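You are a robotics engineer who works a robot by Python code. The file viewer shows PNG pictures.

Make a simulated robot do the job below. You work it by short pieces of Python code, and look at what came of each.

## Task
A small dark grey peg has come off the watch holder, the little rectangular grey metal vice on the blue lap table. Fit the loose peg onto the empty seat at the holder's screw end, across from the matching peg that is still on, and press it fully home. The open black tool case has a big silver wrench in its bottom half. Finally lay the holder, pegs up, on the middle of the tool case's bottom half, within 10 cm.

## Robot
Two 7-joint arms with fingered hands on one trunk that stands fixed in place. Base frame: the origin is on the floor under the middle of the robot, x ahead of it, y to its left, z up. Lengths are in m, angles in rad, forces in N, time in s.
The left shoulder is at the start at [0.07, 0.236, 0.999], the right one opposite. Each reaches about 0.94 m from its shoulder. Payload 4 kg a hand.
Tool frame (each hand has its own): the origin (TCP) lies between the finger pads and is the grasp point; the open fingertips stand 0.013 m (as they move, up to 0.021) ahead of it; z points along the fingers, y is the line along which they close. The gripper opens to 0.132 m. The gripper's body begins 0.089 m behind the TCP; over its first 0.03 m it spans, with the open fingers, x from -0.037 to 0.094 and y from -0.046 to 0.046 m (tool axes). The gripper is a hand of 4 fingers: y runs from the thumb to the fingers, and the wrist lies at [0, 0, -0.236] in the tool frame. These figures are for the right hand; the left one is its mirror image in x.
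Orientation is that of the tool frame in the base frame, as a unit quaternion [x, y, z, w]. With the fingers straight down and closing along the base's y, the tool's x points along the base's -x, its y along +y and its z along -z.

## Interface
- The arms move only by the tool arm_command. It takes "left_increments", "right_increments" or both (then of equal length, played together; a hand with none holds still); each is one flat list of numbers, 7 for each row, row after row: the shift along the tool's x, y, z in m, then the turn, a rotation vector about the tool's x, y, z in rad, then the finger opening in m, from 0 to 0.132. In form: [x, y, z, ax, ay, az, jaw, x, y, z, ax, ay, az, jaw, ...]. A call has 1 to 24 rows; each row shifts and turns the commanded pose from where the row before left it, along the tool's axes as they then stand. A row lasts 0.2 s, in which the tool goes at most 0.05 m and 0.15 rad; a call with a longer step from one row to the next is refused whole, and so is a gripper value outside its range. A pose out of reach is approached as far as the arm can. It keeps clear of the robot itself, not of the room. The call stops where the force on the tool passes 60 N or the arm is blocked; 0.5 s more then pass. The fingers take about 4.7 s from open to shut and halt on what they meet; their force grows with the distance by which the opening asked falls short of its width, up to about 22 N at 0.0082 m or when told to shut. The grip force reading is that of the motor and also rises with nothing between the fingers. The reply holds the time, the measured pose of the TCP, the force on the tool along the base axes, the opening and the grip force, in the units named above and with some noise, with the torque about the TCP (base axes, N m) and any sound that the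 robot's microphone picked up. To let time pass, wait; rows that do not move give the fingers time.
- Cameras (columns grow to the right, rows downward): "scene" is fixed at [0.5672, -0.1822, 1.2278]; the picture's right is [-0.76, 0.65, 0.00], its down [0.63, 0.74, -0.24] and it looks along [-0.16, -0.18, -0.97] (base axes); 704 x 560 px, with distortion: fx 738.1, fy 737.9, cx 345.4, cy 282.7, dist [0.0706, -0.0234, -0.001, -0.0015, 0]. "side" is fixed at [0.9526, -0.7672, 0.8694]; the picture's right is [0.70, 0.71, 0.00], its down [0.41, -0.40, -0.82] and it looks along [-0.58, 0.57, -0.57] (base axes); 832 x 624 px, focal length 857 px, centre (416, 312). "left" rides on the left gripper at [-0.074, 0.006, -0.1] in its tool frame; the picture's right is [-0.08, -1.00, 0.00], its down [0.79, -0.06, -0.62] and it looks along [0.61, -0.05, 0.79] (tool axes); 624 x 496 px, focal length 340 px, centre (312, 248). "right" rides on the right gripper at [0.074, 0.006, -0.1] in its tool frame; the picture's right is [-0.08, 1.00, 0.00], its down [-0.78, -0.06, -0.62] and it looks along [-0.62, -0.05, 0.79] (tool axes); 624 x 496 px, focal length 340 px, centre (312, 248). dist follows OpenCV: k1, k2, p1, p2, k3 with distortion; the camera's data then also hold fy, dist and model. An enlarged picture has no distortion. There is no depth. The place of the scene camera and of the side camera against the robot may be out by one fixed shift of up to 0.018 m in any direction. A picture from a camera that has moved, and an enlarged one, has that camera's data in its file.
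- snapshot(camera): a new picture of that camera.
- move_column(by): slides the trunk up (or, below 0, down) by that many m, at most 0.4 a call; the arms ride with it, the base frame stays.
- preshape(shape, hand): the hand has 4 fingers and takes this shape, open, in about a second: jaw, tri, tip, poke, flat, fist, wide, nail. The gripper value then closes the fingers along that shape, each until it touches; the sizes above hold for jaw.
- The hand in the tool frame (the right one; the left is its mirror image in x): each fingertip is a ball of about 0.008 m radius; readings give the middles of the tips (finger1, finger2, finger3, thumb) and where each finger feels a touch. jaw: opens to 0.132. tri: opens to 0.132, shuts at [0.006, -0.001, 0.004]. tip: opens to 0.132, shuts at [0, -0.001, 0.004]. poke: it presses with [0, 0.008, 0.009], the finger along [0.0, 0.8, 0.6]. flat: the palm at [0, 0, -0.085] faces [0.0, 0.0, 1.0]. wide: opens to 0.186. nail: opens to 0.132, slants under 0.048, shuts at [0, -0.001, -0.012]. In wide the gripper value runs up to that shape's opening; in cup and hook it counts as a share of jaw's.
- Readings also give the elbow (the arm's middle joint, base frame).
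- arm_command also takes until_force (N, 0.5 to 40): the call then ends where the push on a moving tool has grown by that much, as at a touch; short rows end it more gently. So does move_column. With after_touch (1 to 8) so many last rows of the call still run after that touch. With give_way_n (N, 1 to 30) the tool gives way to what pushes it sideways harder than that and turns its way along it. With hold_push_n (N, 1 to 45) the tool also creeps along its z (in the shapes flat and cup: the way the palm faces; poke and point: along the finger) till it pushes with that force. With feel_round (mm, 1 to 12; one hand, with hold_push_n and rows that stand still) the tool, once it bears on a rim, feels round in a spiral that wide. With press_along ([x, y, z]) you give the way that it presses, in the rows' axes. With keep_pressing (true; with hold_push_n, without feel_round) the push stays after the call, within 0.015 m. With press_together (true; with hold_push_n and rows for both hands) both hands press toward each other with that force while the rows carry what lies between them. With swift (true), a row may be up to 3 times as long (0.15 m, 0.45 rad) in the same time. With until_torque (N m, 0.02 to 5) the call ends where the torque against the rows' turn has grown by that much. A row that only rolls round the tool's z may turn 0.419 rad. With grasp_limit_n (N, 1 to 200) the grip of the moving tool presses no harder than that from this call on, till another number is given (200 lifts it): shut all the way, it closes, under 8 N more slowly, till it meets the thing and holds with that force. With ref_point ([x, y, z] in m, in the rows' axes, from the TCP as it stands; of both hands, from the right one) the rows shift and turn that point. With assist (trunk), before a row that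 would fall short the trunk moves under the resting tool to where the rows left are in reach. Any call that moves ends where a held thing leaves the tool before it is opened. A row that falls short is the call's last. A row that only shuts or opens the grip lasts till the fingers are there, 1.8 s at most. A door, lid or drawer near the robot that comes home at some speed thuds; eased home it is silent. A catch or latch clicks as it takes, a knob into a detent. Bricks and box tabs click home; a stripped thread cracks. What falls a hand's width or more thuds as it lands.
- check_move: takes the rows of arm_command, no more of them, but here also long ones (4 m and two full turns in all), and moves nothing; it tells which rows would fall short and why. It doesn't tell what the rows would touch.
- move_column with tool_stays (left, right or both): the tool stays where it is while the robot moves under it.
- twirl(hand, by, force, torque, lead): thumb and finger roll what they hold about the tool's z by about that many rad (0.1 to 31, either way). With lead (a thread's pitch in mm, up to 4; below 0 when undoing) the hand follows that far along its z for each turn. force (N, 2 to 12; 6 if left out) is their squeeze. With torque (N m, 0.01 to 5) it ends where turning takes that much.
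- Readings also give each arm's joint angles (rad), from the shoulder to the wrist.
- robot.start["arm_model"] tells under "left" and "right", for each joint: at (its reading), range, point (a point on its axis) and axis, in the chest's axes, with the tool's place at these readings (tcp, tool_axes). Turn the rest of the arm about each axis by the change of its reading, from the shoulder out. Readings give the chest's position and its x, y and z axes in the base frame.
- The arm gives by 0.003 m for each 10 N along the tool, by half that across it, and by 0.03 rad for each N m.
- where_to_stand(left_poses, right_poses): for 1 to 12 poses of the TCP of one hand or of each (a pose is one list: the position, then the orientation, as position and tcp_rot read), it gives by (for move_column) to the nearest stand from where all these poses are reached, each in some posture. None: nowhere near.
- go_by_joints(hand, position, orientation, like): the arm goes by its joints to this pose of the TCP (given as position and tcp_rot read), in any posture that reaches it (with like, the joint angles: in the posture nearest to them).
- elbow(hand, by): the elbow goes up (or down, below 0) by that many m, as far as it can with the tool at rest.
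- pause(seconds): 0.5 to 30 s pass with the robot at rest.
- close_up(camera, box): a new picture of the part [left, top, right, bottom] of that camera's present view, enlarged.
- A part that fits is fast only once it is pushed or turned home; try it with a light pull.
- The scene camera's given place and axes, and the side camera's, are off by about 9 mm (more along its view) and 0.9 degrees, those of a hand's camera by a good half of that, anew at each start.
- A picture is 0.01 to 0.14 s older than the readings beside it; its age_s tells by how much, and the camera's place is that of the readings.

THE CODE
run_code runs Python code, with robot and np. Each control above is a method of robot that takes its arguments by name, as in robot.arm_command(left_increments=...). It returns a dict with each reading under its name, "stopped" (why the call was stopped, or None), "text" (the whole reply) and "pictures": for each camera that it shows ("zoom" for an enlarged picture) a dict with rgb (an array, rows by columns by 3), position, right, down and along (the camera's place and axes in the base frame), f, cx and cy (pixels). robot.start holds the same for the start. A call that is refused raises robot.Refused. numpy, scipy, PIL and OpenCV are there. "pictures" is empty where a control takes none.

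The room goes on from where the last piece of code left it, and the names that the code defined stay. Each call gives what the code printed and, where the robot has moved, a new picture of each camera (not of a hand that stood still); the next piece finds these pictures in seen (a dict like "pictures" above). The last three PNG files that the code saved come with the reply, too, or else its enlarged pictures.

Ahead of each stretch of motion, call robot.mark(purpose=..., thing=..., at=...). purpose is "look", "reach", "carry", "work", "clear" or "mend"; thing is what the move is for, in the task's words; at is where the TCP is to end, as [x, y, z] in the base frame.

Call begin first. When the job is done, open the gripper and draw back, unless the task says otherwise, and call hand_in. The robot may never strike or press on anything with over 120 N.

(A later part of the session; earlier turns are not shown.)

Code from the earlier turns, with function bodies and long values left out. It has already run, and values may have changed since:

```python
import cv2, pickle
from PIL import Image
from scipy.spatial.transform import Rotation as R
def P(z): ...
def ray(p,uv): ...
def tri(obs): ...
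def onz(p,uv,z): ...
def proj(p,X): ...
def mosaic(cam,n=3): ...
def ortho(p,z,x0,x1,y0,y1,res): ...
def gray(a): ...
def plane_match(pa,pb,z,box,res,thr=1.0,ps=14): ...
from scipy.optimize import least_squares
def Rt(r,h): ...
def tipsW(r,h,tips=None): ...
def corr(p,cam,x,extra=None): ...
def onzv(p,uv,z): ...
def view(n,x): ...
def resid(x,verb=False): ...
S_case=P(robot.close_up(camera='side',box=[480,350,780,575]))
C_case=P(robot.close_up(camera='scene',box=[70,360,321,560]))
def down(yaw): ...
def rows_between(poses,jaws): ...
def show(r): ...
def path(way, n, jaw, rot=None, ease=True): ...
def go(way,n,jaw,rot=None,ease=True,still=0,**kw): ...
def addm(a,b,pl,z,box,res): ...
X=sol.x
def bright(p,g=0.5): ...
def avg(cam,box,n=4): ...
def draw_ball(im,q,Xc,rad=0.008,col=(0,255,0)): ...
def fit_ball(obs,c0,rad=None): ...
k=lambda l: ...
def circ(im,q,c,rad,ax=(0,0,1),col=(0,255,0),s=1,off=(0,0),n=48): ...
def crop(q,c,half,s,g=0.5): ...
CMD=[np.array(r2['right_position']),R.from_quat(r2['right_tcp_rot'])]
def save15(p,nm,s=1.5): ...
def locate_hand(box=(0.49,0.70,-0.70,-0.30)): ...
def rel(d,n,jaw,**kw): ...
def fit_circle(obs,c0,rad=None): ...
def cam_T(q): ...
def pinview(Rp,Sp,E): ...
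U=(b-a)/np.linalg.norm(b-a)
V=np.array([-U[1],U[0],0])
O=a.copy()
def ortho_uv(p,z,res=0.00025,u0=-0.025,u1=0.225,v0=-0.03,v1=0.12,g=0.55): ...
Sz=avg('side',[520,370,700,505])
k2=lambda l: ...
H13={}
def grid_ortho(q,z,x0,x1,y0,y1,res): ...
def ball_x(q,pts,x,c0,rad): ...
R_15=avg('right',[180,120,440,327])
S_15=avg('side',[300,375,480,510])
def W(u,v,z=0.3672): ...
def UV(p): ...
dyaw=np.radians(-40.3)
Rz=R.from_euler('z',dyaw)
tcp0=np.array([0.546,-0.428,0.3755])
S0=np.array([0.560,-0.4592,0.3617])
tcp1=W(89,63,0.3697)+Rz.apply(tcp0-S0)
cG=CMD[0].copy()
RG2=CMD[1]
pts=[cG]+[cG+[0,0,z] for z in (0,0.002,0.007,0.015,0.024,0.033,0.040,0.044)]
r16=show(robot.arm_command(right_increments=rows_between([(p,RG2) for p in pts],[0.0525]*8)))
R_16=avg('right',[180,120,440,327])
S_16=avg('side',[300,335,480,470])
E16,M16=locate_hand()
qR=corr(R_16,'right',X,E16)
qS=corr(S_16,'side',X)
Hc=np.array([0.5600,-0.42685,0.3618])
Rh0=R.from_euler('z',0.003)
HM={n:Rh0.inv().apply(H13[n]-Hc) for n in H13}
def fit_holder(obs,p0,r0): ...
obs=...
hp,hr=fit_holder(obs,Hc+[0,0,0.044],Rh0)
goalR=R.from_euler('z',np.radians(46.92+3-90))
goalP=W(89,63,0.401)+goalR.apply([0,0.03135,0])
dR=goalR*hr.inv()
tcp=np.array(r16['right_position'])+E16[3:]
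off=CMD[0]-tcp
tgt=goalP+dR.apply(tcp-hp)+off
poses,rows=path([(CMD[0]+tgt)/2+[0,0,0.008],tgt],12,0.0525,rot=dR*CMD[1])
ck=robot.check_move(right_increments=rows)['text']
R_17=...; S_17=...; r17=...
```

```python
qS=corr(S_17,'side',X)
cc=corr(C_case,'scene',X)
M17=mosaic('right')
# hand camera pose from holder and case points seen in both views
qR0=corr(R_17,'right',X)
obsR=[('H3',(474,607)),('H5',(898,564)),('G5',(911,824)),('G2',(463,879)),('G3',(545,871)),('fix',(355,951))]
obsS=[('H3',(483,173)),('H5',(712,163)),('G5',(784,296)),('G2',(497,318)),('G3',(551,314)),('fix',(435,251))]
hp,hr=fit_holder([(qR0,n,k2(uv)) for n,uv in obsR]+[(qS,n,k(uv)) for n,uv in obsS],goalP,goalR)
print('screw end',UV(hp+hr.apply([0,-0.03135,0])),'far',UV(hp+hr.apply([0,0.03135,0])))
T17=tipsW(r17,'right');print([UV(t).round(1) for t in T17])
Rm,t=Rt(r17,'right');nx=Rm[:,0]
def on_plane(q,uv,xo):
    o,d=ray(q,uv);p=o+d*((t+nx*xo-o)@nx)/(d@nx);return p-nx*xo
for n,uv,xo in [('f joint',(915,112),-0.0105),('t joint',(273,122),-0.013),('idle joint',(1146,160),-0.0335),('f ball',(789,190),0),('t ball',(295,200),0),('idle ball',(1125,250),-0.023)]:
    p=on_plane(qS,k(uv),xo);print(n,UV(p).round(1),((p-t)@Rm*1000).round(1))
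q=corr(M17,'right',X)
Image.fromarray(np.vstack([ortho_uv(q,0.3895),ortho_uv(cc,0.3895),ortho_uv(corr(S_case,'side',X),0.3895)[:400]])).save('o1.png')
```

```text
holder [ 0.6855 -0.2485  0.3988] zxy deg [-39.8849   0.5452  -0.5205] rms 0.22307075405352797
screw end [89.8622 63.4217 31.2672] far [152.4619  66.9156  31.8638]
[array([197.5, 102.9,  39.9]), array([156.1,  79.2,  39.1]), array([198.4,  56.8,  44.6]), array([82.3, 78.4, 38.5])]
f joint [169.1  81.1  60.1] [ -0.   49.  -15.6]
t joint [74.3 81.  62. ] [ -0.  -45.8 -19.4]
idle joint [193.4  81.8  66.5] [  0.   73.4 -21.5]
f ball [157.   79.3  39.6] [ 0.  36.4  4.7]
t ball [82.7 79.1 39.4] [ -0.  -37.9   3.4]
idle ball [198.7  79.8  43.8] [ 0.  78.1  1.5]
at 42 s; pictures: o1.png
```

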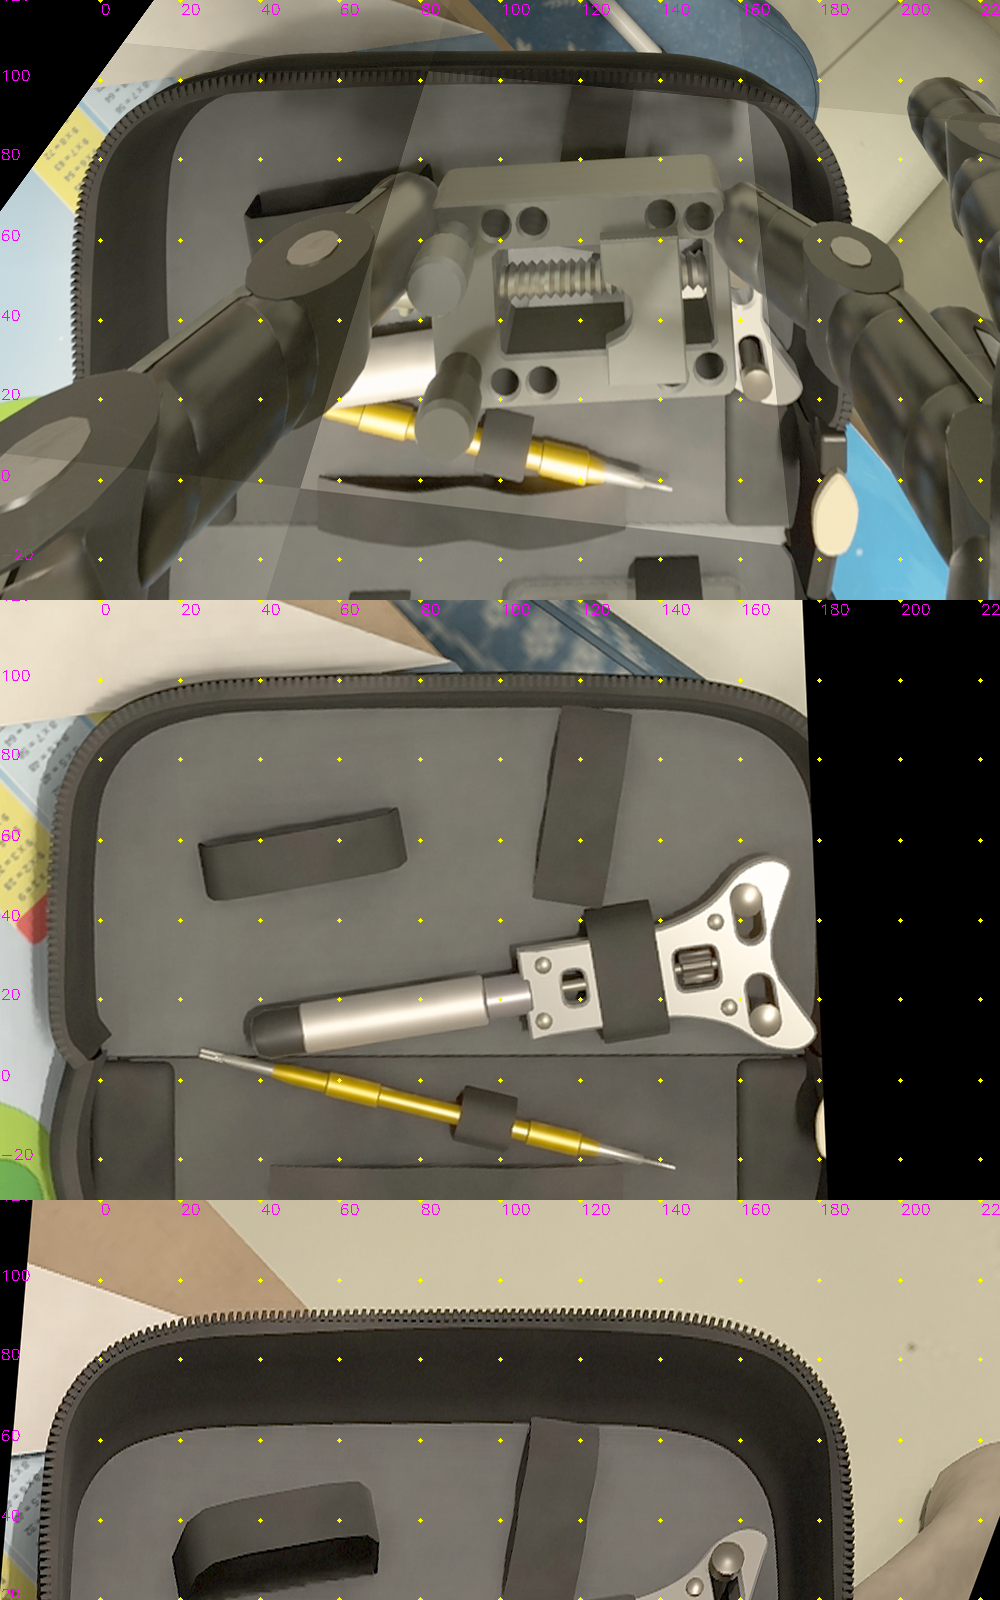

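```python
def footprint(im,su,sv,ang,res=0.00015,u0=0.05,v1=0.11):
    a=np.radians(ang);e=np.array([np.cos(a),np.sin(a)]);n=np.array([-e[1],e[0]]);s=np.array([su,sv])
    px=lambda p:(int(round((p[0]*1e-3-u0)/res)),int(round((v1-p[1]*1e-3)/res)))
    pts=[]
    for (l,w,t0) in [(59.7,18.5,0),(3,18.5,90),(3,-18.5,180),(59.7,-18.5,270)]:
        for t in np.radians(np.linspace(t0,t0+90,6)): pts.append(px(s+(l+3*np.cos(t))*e+(w+3*np.sin(t))*n))
    cv2.polylines(im,[np.array(pts)],True,(0,255,0),1)
    cv2.polylines(im,[np.array([px(s+l*e+w*n) for l,w in [(0,3.6),(-11,3.6),(-11,-3.6),(0,-3.6)]])],True,(0,255,0),1)
    for l,w,r_ in [(-6.3,16,9.9),(67.9,12.1,7.8),(108,-12.7,7.8)]: cv2.circle(im,px(s+l*e+w*n),int(r_*1e-3/res),(255,80,80),1)
    return im
kw=dict(res=0.00015,u0=0.05,u1=0.21,v0=0.02,v1=0.11)
sc=corr(S_case,'side',X)
Image.fromarray(np.vstack([footprint(ortho_uv(cc,0.3745,**kw),89.5,64.5,2.5),footprint(ortho_uv(sc,0.3672,**kw),89.5,64.5,2.5)])).save('o1.png')
```

```text
at 42 s; pictures: o1.png
```

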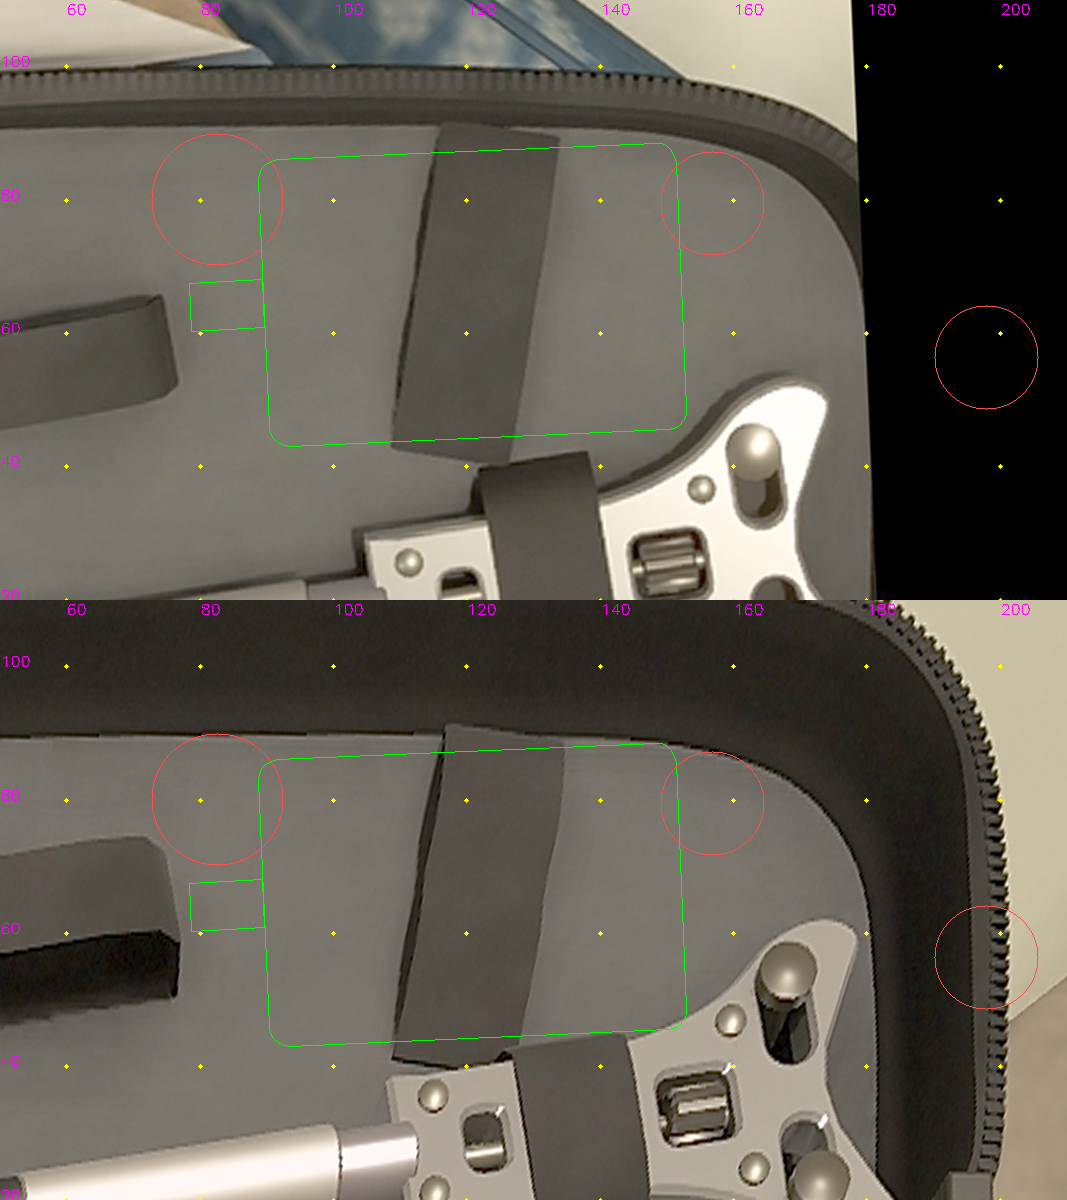

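```python
HC=(np.linalg.inv(cam_T(qR0))@np.r_[hp,1]);
r18=rel(-0.001*U-0.0002*V+[0,0,-0.020],6,0.0525,until_force=3)
R_18=avg('right',[180,100,440,307]);S_18=avg('side',[570,350,770,500])
save15(R_18,'o1.png',2);save15(S_18,'o2.png')
```

```text
t: 43.0
right_position: [0.6735, -0.2414, 0.391]
right_tcp_rot: [0.368, 0.929, -0.006, 0.044]
right_force: [0.3, -0.2, -1.3]
right_ft_torque: [0.03, -0.03, 0.03]
right_gripper_width: 0.0689
right_grasp_force: 21.7
right_shape: tip
right_fingertips: [[0.0233, 0.077, 0.0033], [-0.0001, 0.0355, 0.0053], [-0.023, 0.0778, 0.0026], [-0.0006, -0.0383, 0.0044]]
right_touch: [-, [0.0001, 0.0305, 0.0048], -, [0.0001, -0.0323, 0.0038]]
right_joint angles: [1.496, 0.391, -1.848, 0.958, -1.237, 0.035, 1.353]
right_elbow: [0.398, -0.3375, 0.7854]
right joints allow a turn about the tool's z of: [1.92, -4.712]
trunk travel left (down, up): [-0.299, 0.641]
chest position: [0.0029, -0.0008, 0.8171]
cmd [ 0.6765 -0.242   0.3926] err mm [-3.0327  0.5896 -1.5582]
at 43 s; pictures: scene, right, side, o1.png, o2.png
```

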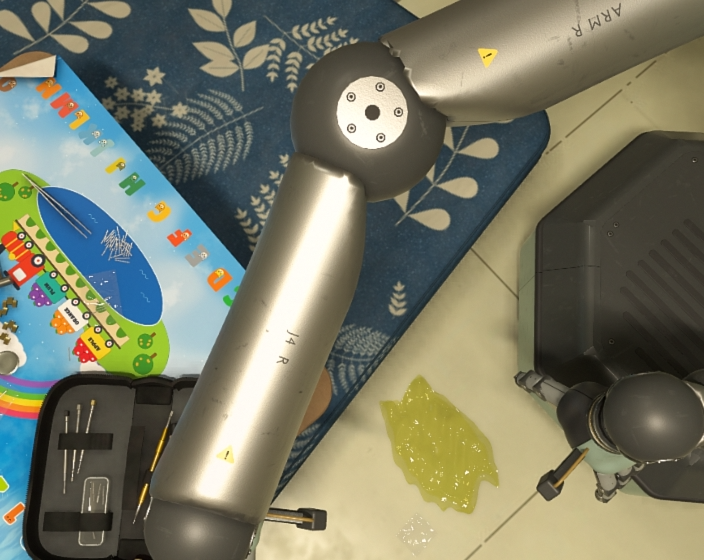

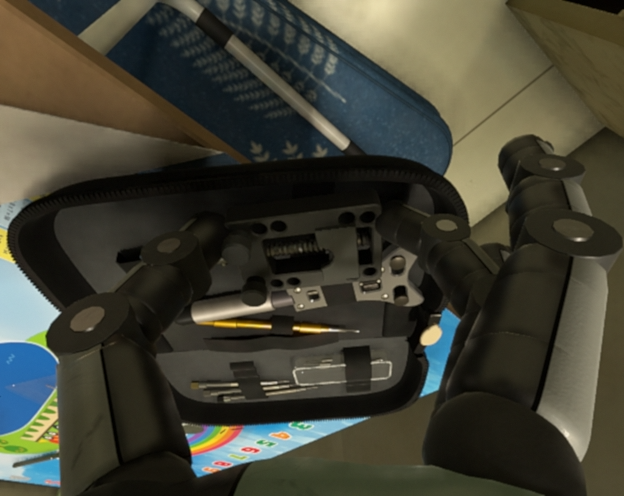

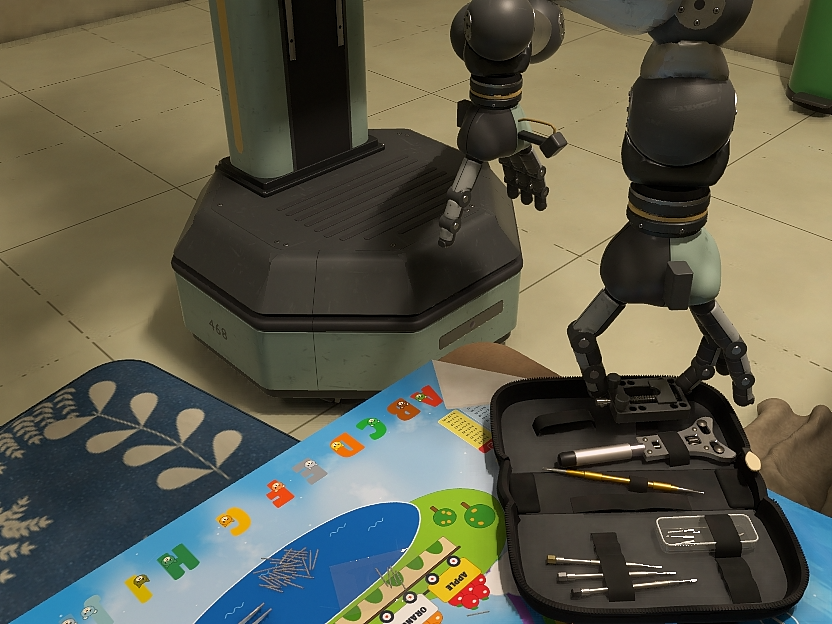

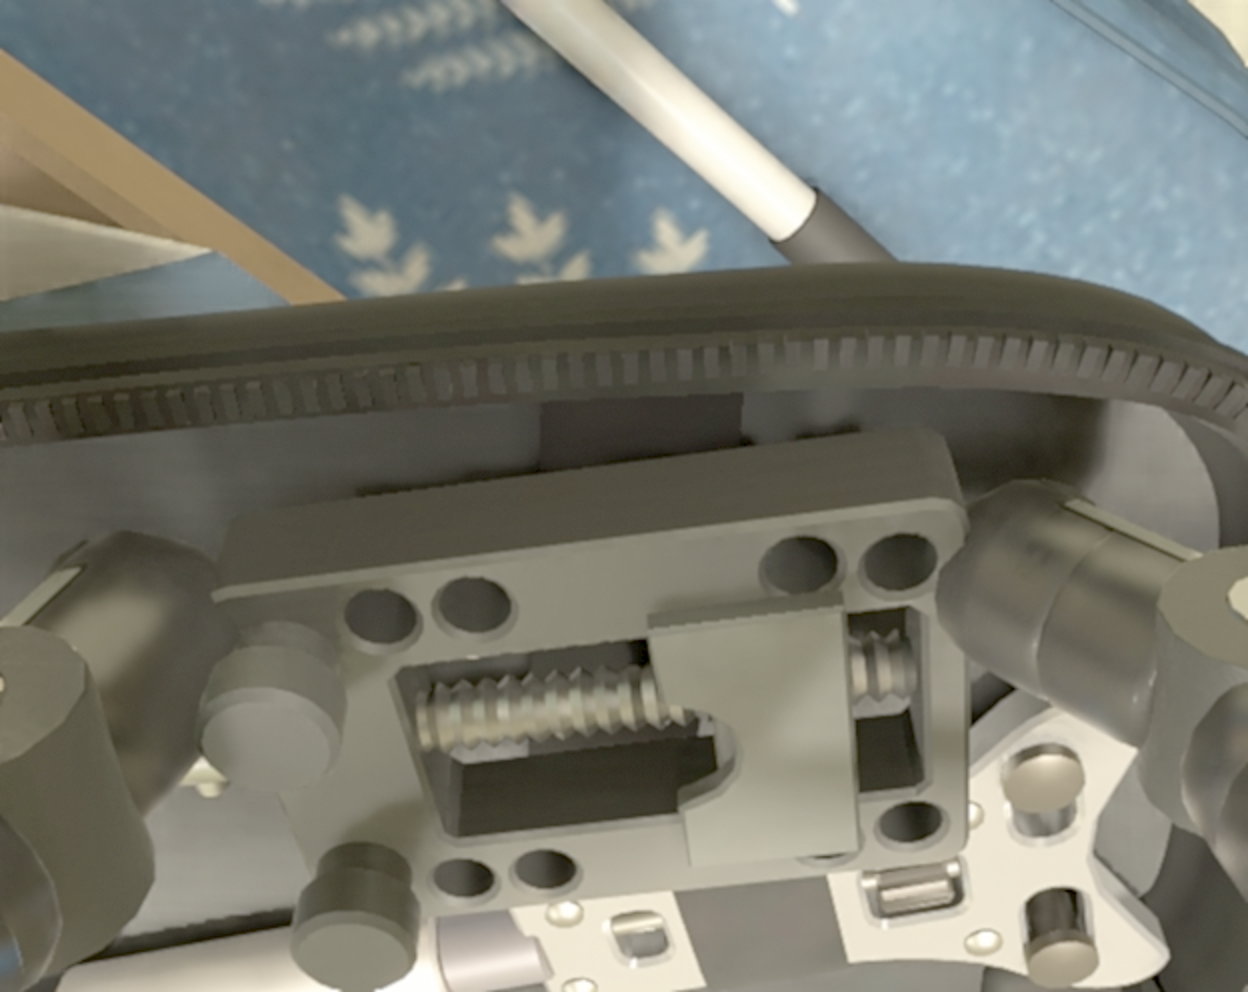

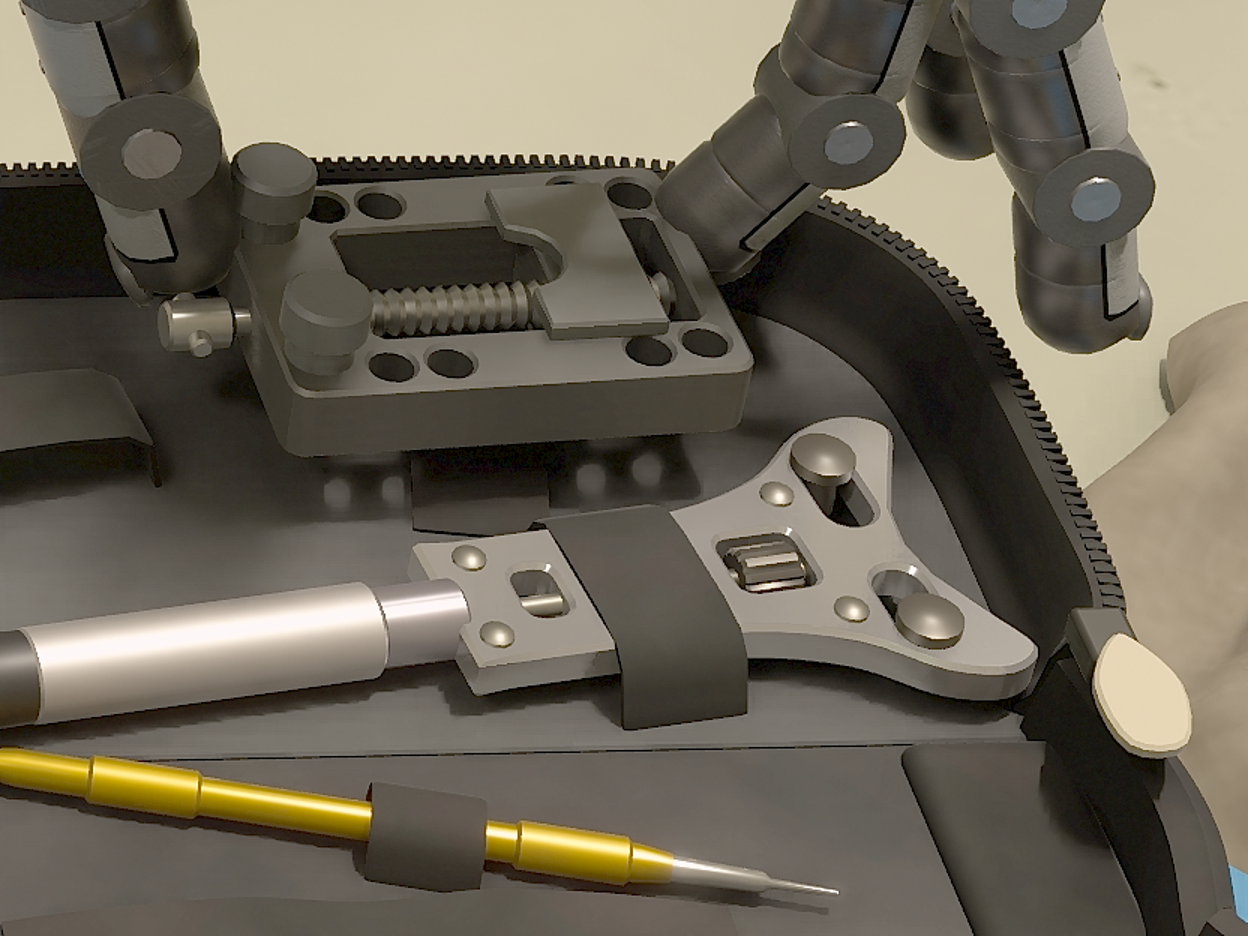

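```python
qS=corr(S_18,'side',X);qR0=corr(R_18,'right',X)
# wrench points from scene+side, used to correct the hand camera
WP=[tri([(cc,a),(qS,k(b))]) for a,b in [((320,373),(469,557)),((338,492),(777,493)),((279,499),(851,608)),((283,373),(497,633))]]
print([(UV(p).round(1),e) for p,e in WP])
uvs=[k2((565,912)),None,k2((983,940)),None]
for (p,e),uv in zip(WP,uvs):
    if uv is not None: print('hand cam off',(UV(onz(qR0,uv,p[2]))-UV(p)).round(2))
obsS=[('H3',(380,203)),('H5',(628,194)),('G5',(705,342)),('G2',(392,365)),('G3',(451,362)),('fix',(326,292))]
hp,hr=fit_holder([(qR0,n,k2(uv)) for n,uv in obsR]+[(qS,n,k(uv)) for n,uv in obsS],goalP,goalR)
print('screw end',UV(hp+hr.apply([0,-0.03135,0])),'far',UV(hp+hr.apply([0,0.03135,0])))
```

```text
[(array([111.3,  26.4,   9. ]), [0.1, 0.1]), (array([155.1,  37.5,   9. ]), [0.2, 0.2]), (array([158.4,  15.2,   9.5]), [0.0, 0.0]), (array([111.7,  12.1,   9.2]), [0.2, 0.2])]
hand cam off [ 0.66 -1.75  0.  ]
hand cam off [ 0.54 -0.3   0.  ]
holder [ 0.6847 -0.2489  0.3796] zxy deg [-40.1843   0.4578  -0.1314] rms 0.3645536070320658
screw end [89.0713 63.8356 12.1542] far [151.6893  67.0023  12.6551]
at 43 s; pictures: none, as the robot has not moved
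```

```python
cPre=CMD[0].copy()
r19=rel(-0.0004*V+[0,0,-0.0135],9,0.0525,ease=False,until_force=2.0)
print(r19['stopped'])
R_19=avg('right',[180,100,440,307]);S_19=avg('side',[570,350,770,500])
save15(R_19,'o1.png',2);save15(S_19,'o2.png')
```

```text
t: 45.1
right_position: [0.674, -0.2396, 0.3843]
right_tcp_rot: [0.368, 0.929, -0.006, 0.044]
right_force: [0.1, -0.8, 1.2]
right_ft_torque: [-0.03, 0.03, 0.0]
right_gripper_width: 0.0689
right_grasp_force: 21.7
right_shape: tip
right_fingertips: [[0.0233, 0.077, 0.0033], [-0.0001, 0.0355, 0.0053], [-0.023, 0.0778, 0.0026], [-0.0006, -0.0383, 0.0044]]
right_touch: [-, [0.0006, 0.0294, 0.0056], -, [-0.0009, -0.033, 0.0038]]
right_joint angles: [1.484, 0.38, -1.852, 0.939, -1.227, 0.033, 1.344]
right_elbow: [0.3989, -0.3368, 0.7799]
right joints allow a turn about the tool's z of: [1.92, -4.712]
trunk travel left (down, up): [-0.297, 0.643]
chest position: [0.0027, -0.0008, 0.8171]
stopped in row 8 (right hand): the force on the tool changed by as much as was asked; the commanded pose now lies on the row's line, as far along as the tool got
cmd [ 0.674  -0.2396  0.3843] err mm [0. 0. 0.]
stopped in row 8 (right hand): the force on the tool changed by as much as was asked; the commanded pose now lies on the row's line, as far along as the tool got
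at 45 s; pictures: scene, right, side, o1.png, o2.png
```

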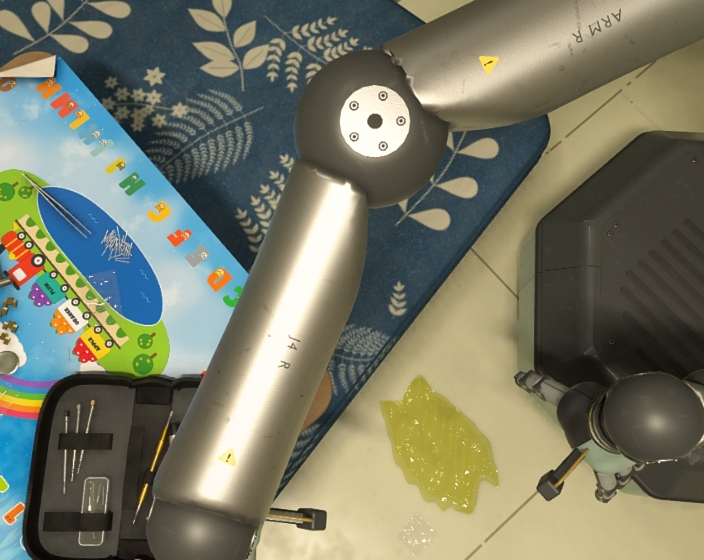

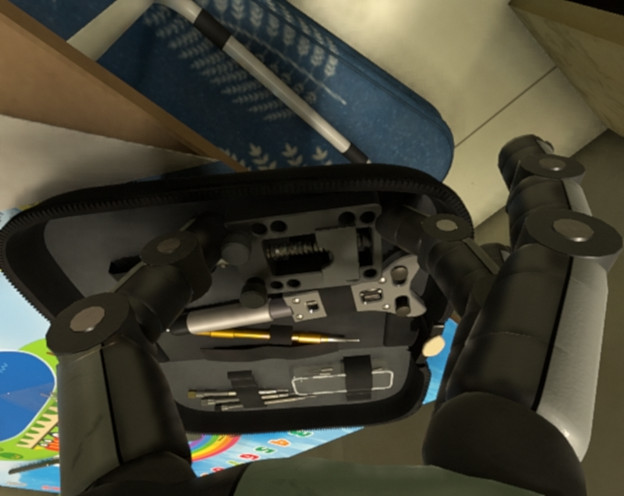

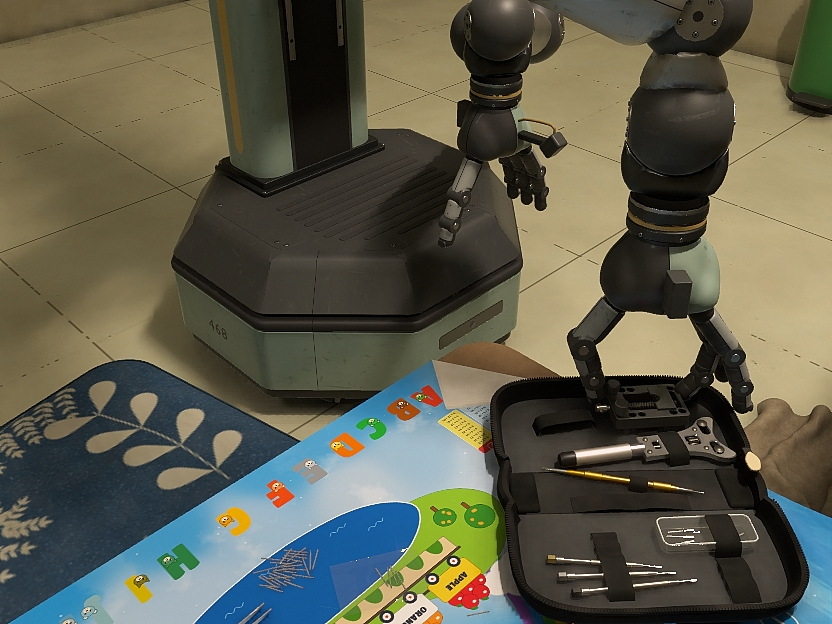

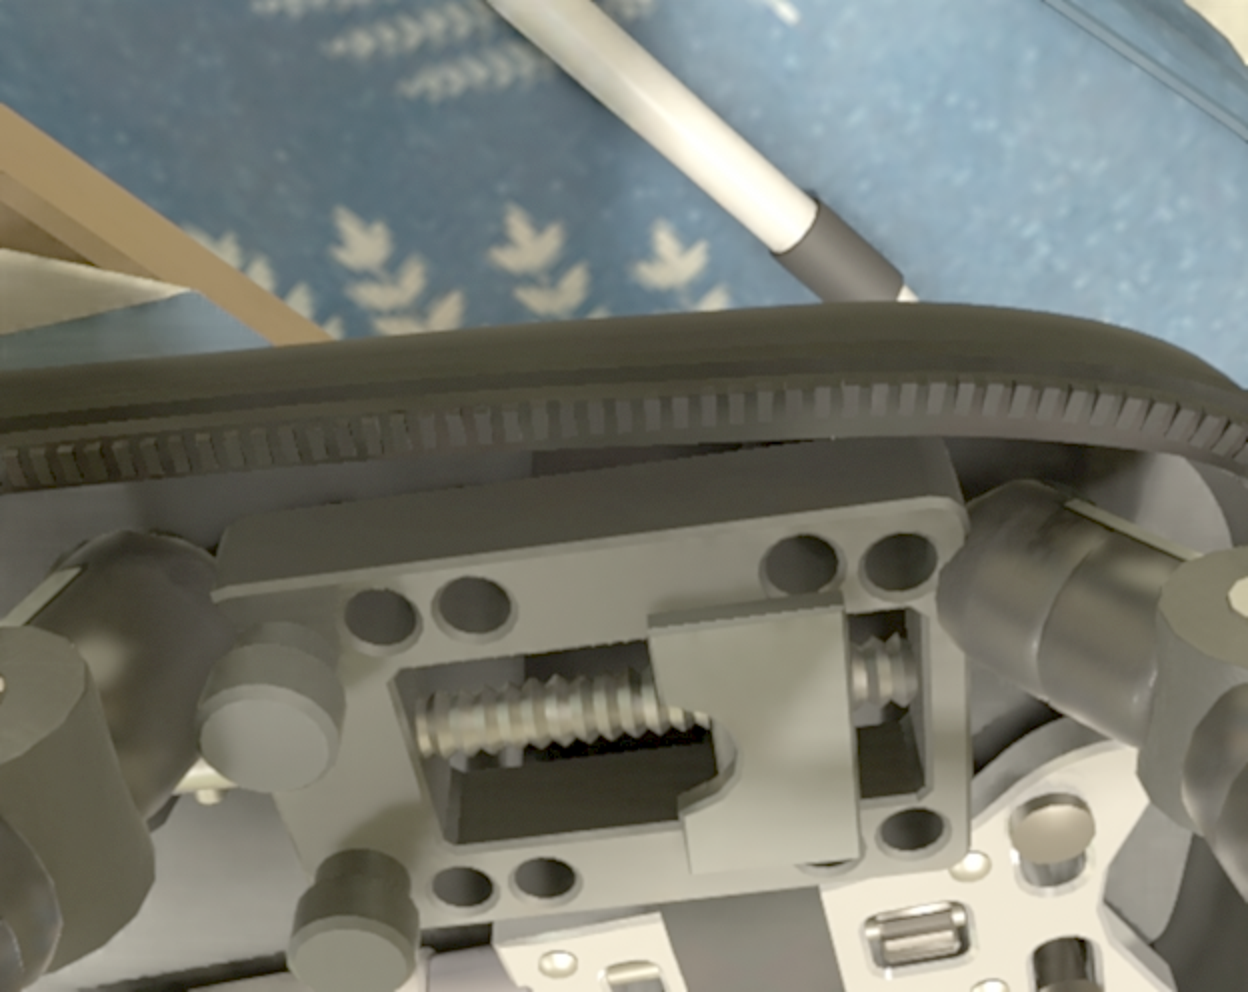

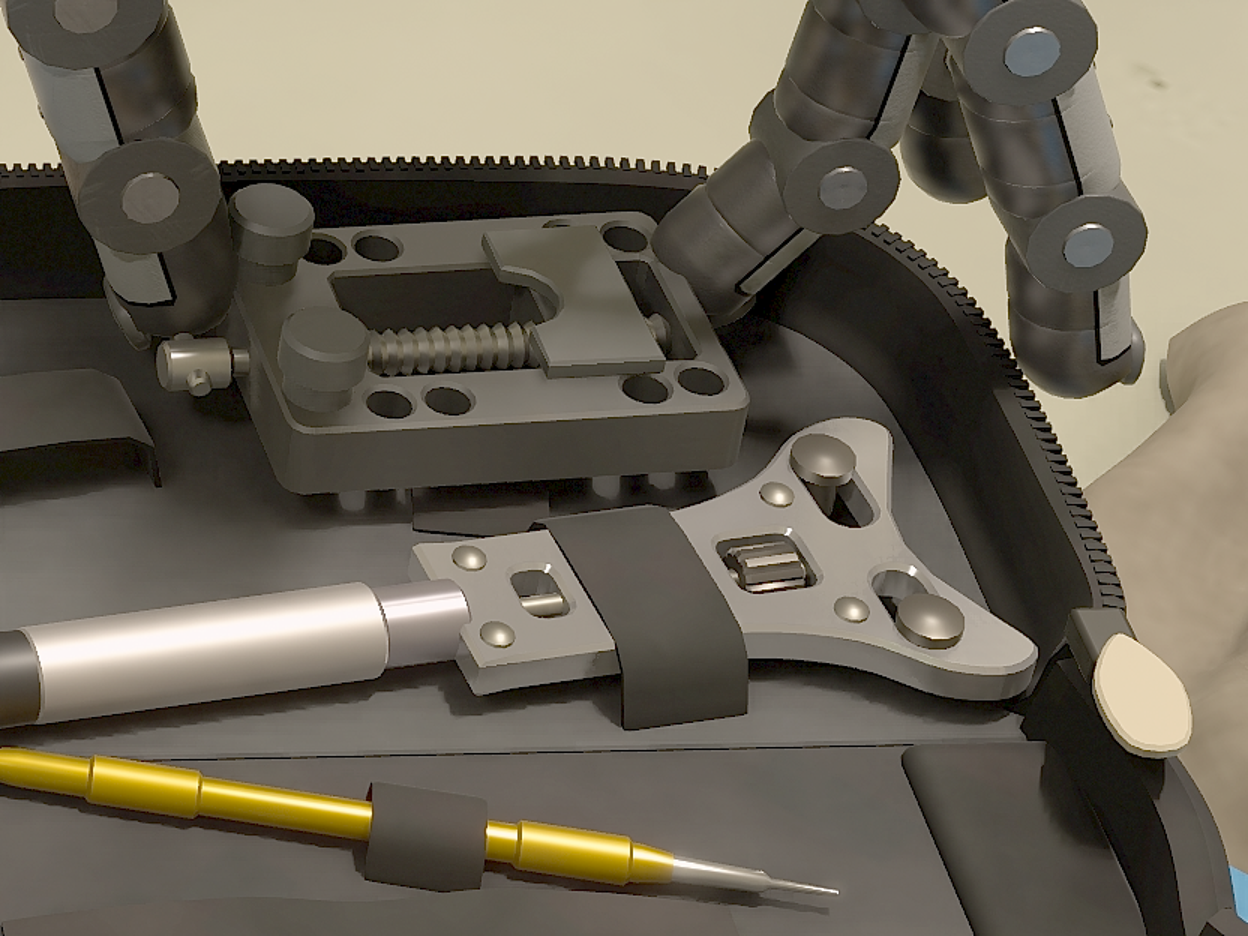

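```python
qS=corr(S_19,'side',X);qR0=corr(R_19,'right',X)
cor=[]
for (p,e),uv in zip(WP,[(557,964),(970,865),None,None]):
    if uv is not None: cor.append(p-onz(qR0,k2(uv),p[2]))
print(cor);qR1=corr(R_19,'right',X,np.r_[0,0,0,np.mean(cor,0)])
obsR2=[('H3',(474,607)),('H5',(898,563)),('G5',(912,830)),('G2',(462,887)),('G3',(545,879)),('fix',(353,963))]
obsS=[('H3',(376,246)),('H5',(624,238)),('G5',(701,380)),('G2',(389,402)),('G3',(448,399)),('fix',(324,329))]
hp,hr=fit_holder([(qR1,n,k2(uv)) for n,uv in obsR2]+[(qS,n,k(uv)) for n,uv in obsS],goalP,goalR)
for a in [(-.0215,-.03135),(.0215,-.03135),(-.0215,.03135),(.0215,.03135),(0,0)]: print(UV(hp+hr.apply([*a,0])).round(1))
# strap profile: its left edge, taken to lie in the upright plane through its two feet
qz=corr(Sz,'side',X)
A=tri([(cc,(365,370)),(qz,k((806,450)))])[0];B=tri([(cc,(485,392)),(qz,k((779,179)))])[0];print(UV(A),UV(B))
nn=np.cross(B-A,[0,0,1])
for uv in [(805,420),(803,370),(800,335),(794,300),(792,250),(787,210)]:
    o,d=ray(qz,k(uv));print(UV(o+d*((A-o)@nn)/(d@nn)).round(1))
Sx=avg('side',[585,365,725,470]);im=bright(Sx,0.35);Image.fromarray(im).resize((1248,936),Image.BICUBIC).save('o1.png')
```

```text
[array([-0.0014, -0.0006,  0.    ]), array([-0.0011, -0.0007,  0.    ])]
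holder [ 0.685  -0.2486  0.3721] zxy deg [-40.1766  -0.0823  -1.9643] rms 0.1919395365198119
[88.3 85.3  4.2]
[90.5 42.4  5.6]
[150.9  88.5   4.1]
[153.1  45.5   5.5]
[120.7  65.4   4.9]
[109.5027  42.0967  -0.9982] [116.3295  90.0811   0.7265]
[110.2  47.2  -0.8]
[111.1  53.6   1.5]
[111.9  59.    2.3]
[112.9  66.2   1.6]
[113.9  72.9   3.9]
[114.9  80.2   4.1]
at 45 s; pictures: o1.png
```

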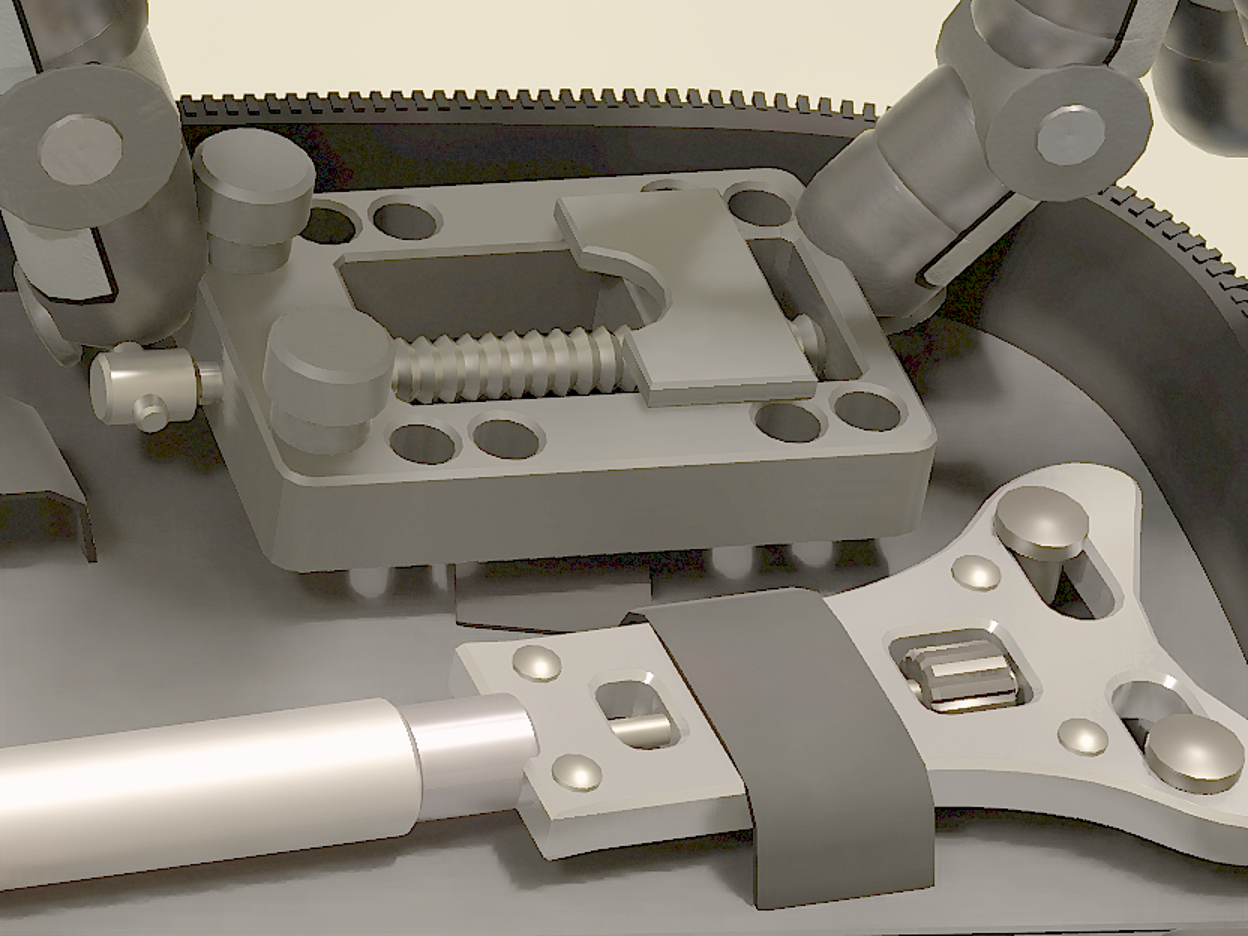

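```python
robot.mark(purpose='clear',thing='watch holder',at=[0.56,-0.25,0.53])
r20=show(robot.arm_command(right_increments=[0,0,0,0,0,0,0.072]*3))
R_20=avg('right',[180,100,440,307]);S_20=avg('side',[570,350,770,500])
save15(R_20,'o1.png',2);save15(S_20,'o2.png')
```

```text
t: 46.2
right_position: [0.6742, -0.2391, 0.3839]
right_tcp_rot: [0.368, 0.929, -0.006, 0.044]
right_force: [0.0, 0.7, 0.2]
right_mean force: [-0.18, -0.45, 0.35]
right_ft_torque: [0.02, 0.0, 0.02]
right_gripper_width: 0.0696
right_grasp_force: 0.1
right_shape: tip
right_fingertips: [[0.0227, 0.0965, -0.0068], [0.0003, 0.0316, 0.0051], [-0.023, 0.098, -0.0086], [-0.0004, -0.0489, 0.0032]]
right_touch: [-, [-0.0013, 0.0247, 0.0047], -, -]
right_joint angles: [1.482, 0.38, -1.85, 0.939, -1.225, 0.033, 1.344]
right_elbow: [0.3989, -0.3368, 0.7799]
right joints allow a turn about the tool's z of: [1.92, -4.712]
trunk travel left (down, up): [-0.297, 0.643]
chest position: [0.0029, -0.0008, 0.8171]
at 46 s; pictures: scene, side, o1.png, o2.png
```

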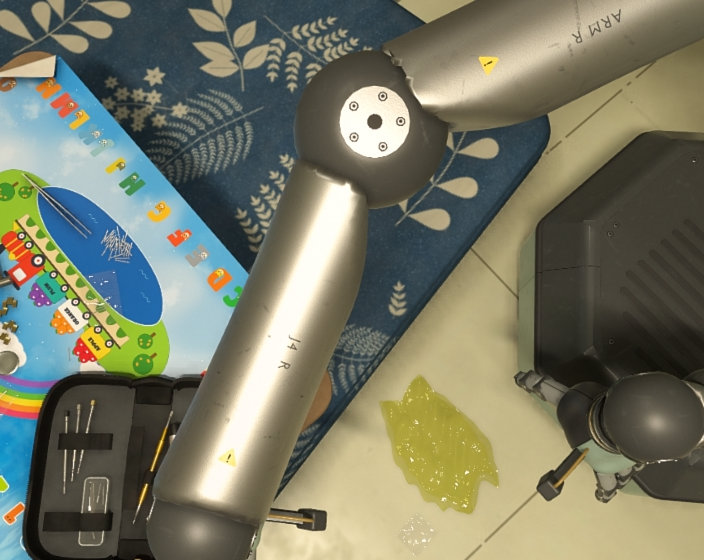

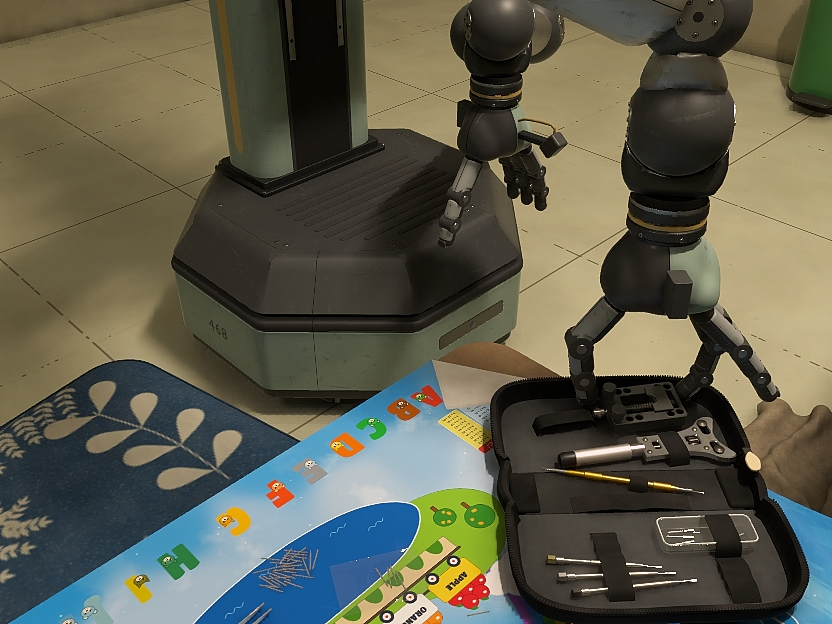

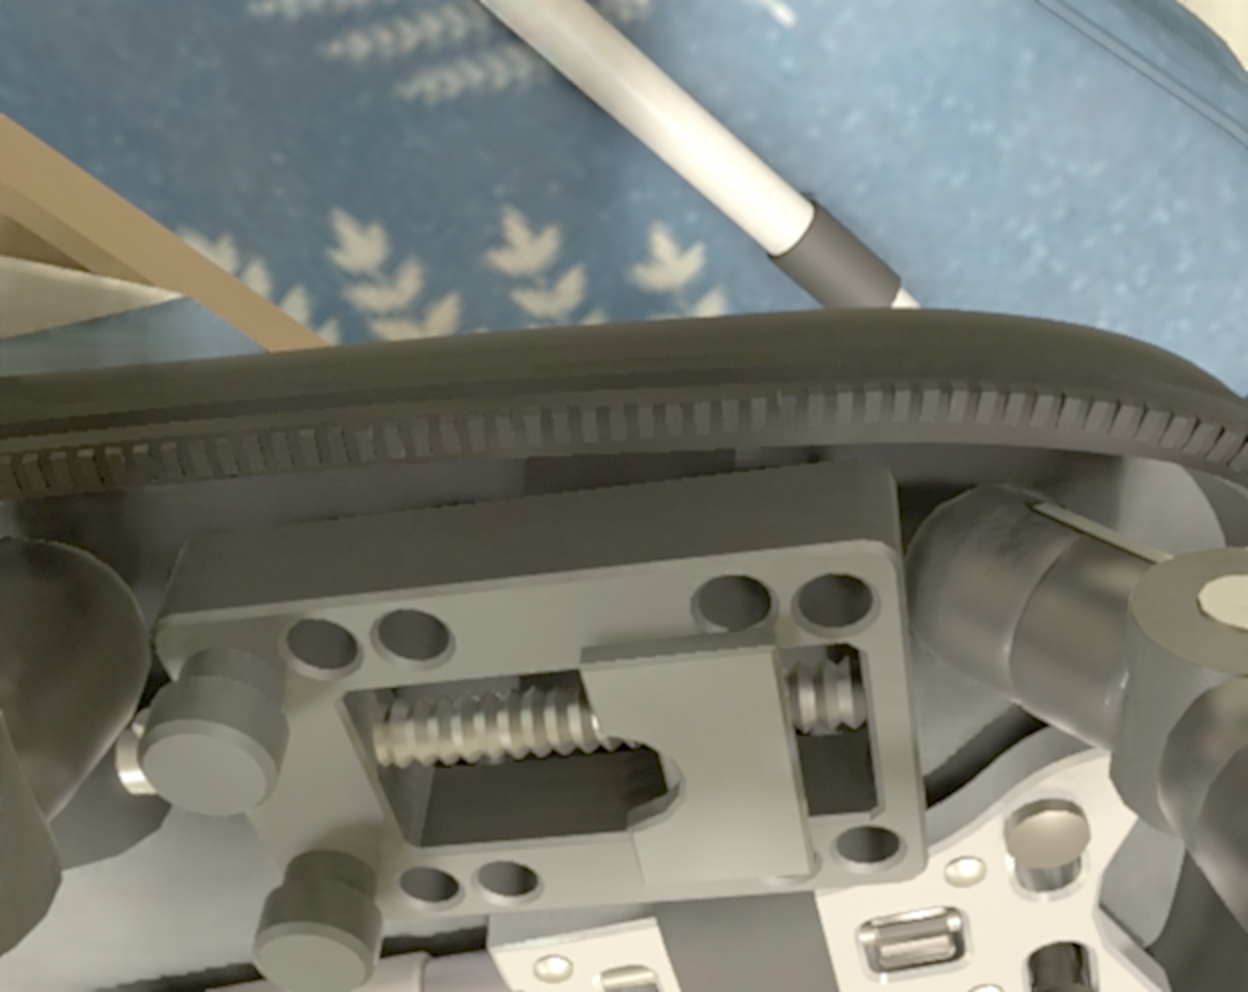

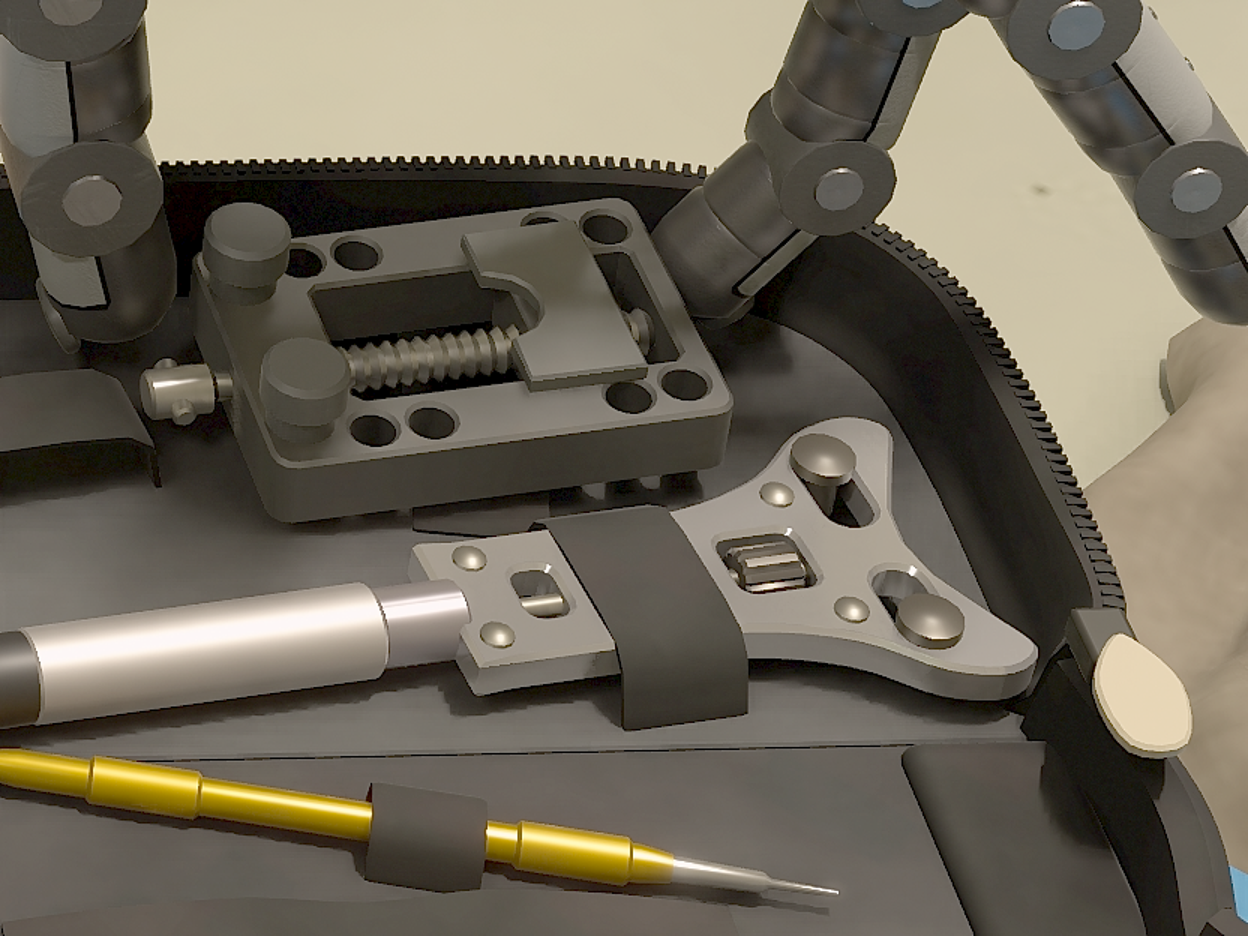

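```python
c=CMD[0].copy();Rr=CMD[1]
pts=[c,c+0.001*U,c+0.002*U+[0,0,0.001],c+0.002*U+[0,0,0.005],c+0.002*U+[0,0,0.013],c+0.002*U+[0,0,0.026]]
CMD[0]=pts[-1]
ps,_=path([c+[0,0,0.06],c+[-0.06,-0.01,0.125],np.array([0.47,-0.30,0.55])],11,0.1,ease=False)
ps[-1:]=[((ps[-2][0]*0.35+ps[-1][0]*0.65),Rr),ps[-1]]
poses=[(p,Rr) for p in pts]+ps[1:]
rows=rows_between(poses,[0.076]*6+[0.1]*20)
ck=robot.check_move(right_increments=rows)['text'];print(ck)
if ck.startswith('every row'):
    robot.mark(purpose='clear',thing='watch holder',at=[0.47,-0.30,0.55])
    r21=show(robot.arm_command(right_increments=rows));CMD[0]=poses[-1][0]
    C_21=avg('scene',[150,430,268,524]);S_21=avg('side',[570,360,730,480])
    save15(C_21,'o1.png');save15(S_21,'o2.png')
```

```text
every row is in reach
right fingertips at the last pose, as now bent (base frame): [[0.519, -0.212, 0.557], [0.492, -0.276, 0.546], [0.552, -0.243, 0.562], [0.438, -0.334, 0.545]]
t: 50.1
right_position: [0.4684, -0.2996, 0.5494]
right_tcp_rot: [0.369, 0.929, -0.005, 0.044]
right_force: [0.6, 0.3, 0.5]
right_ft_torque: [0.0, 0.03, 0.02]
right_gripper_width: 0.0964
right_grasp_force: 0.1
right_shape: tip
right_fingertips: [[0.0229, 0.103, -0.0112], [0.0005, 0.0575, 0.0049], [-0.0232, 0.1028, -0.0122], [0.0004, -0.0589, 0.0034]]
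right_joint angles: [2.161, 0.935, -2.173, 2.115, -1.306, 0.14, 1.862]
right_elbow: [0.2674, -0.5023, 0.9264]
right joints allow a turn about the tool's z of: [1.047, -4.887]
trunk travel left (down, up): [-0.297, 0.643]
chest position: [0.002, -0.0009, 0.8175]
at 50 s; pictures: scene, right, side, o1.png, o2.png
```

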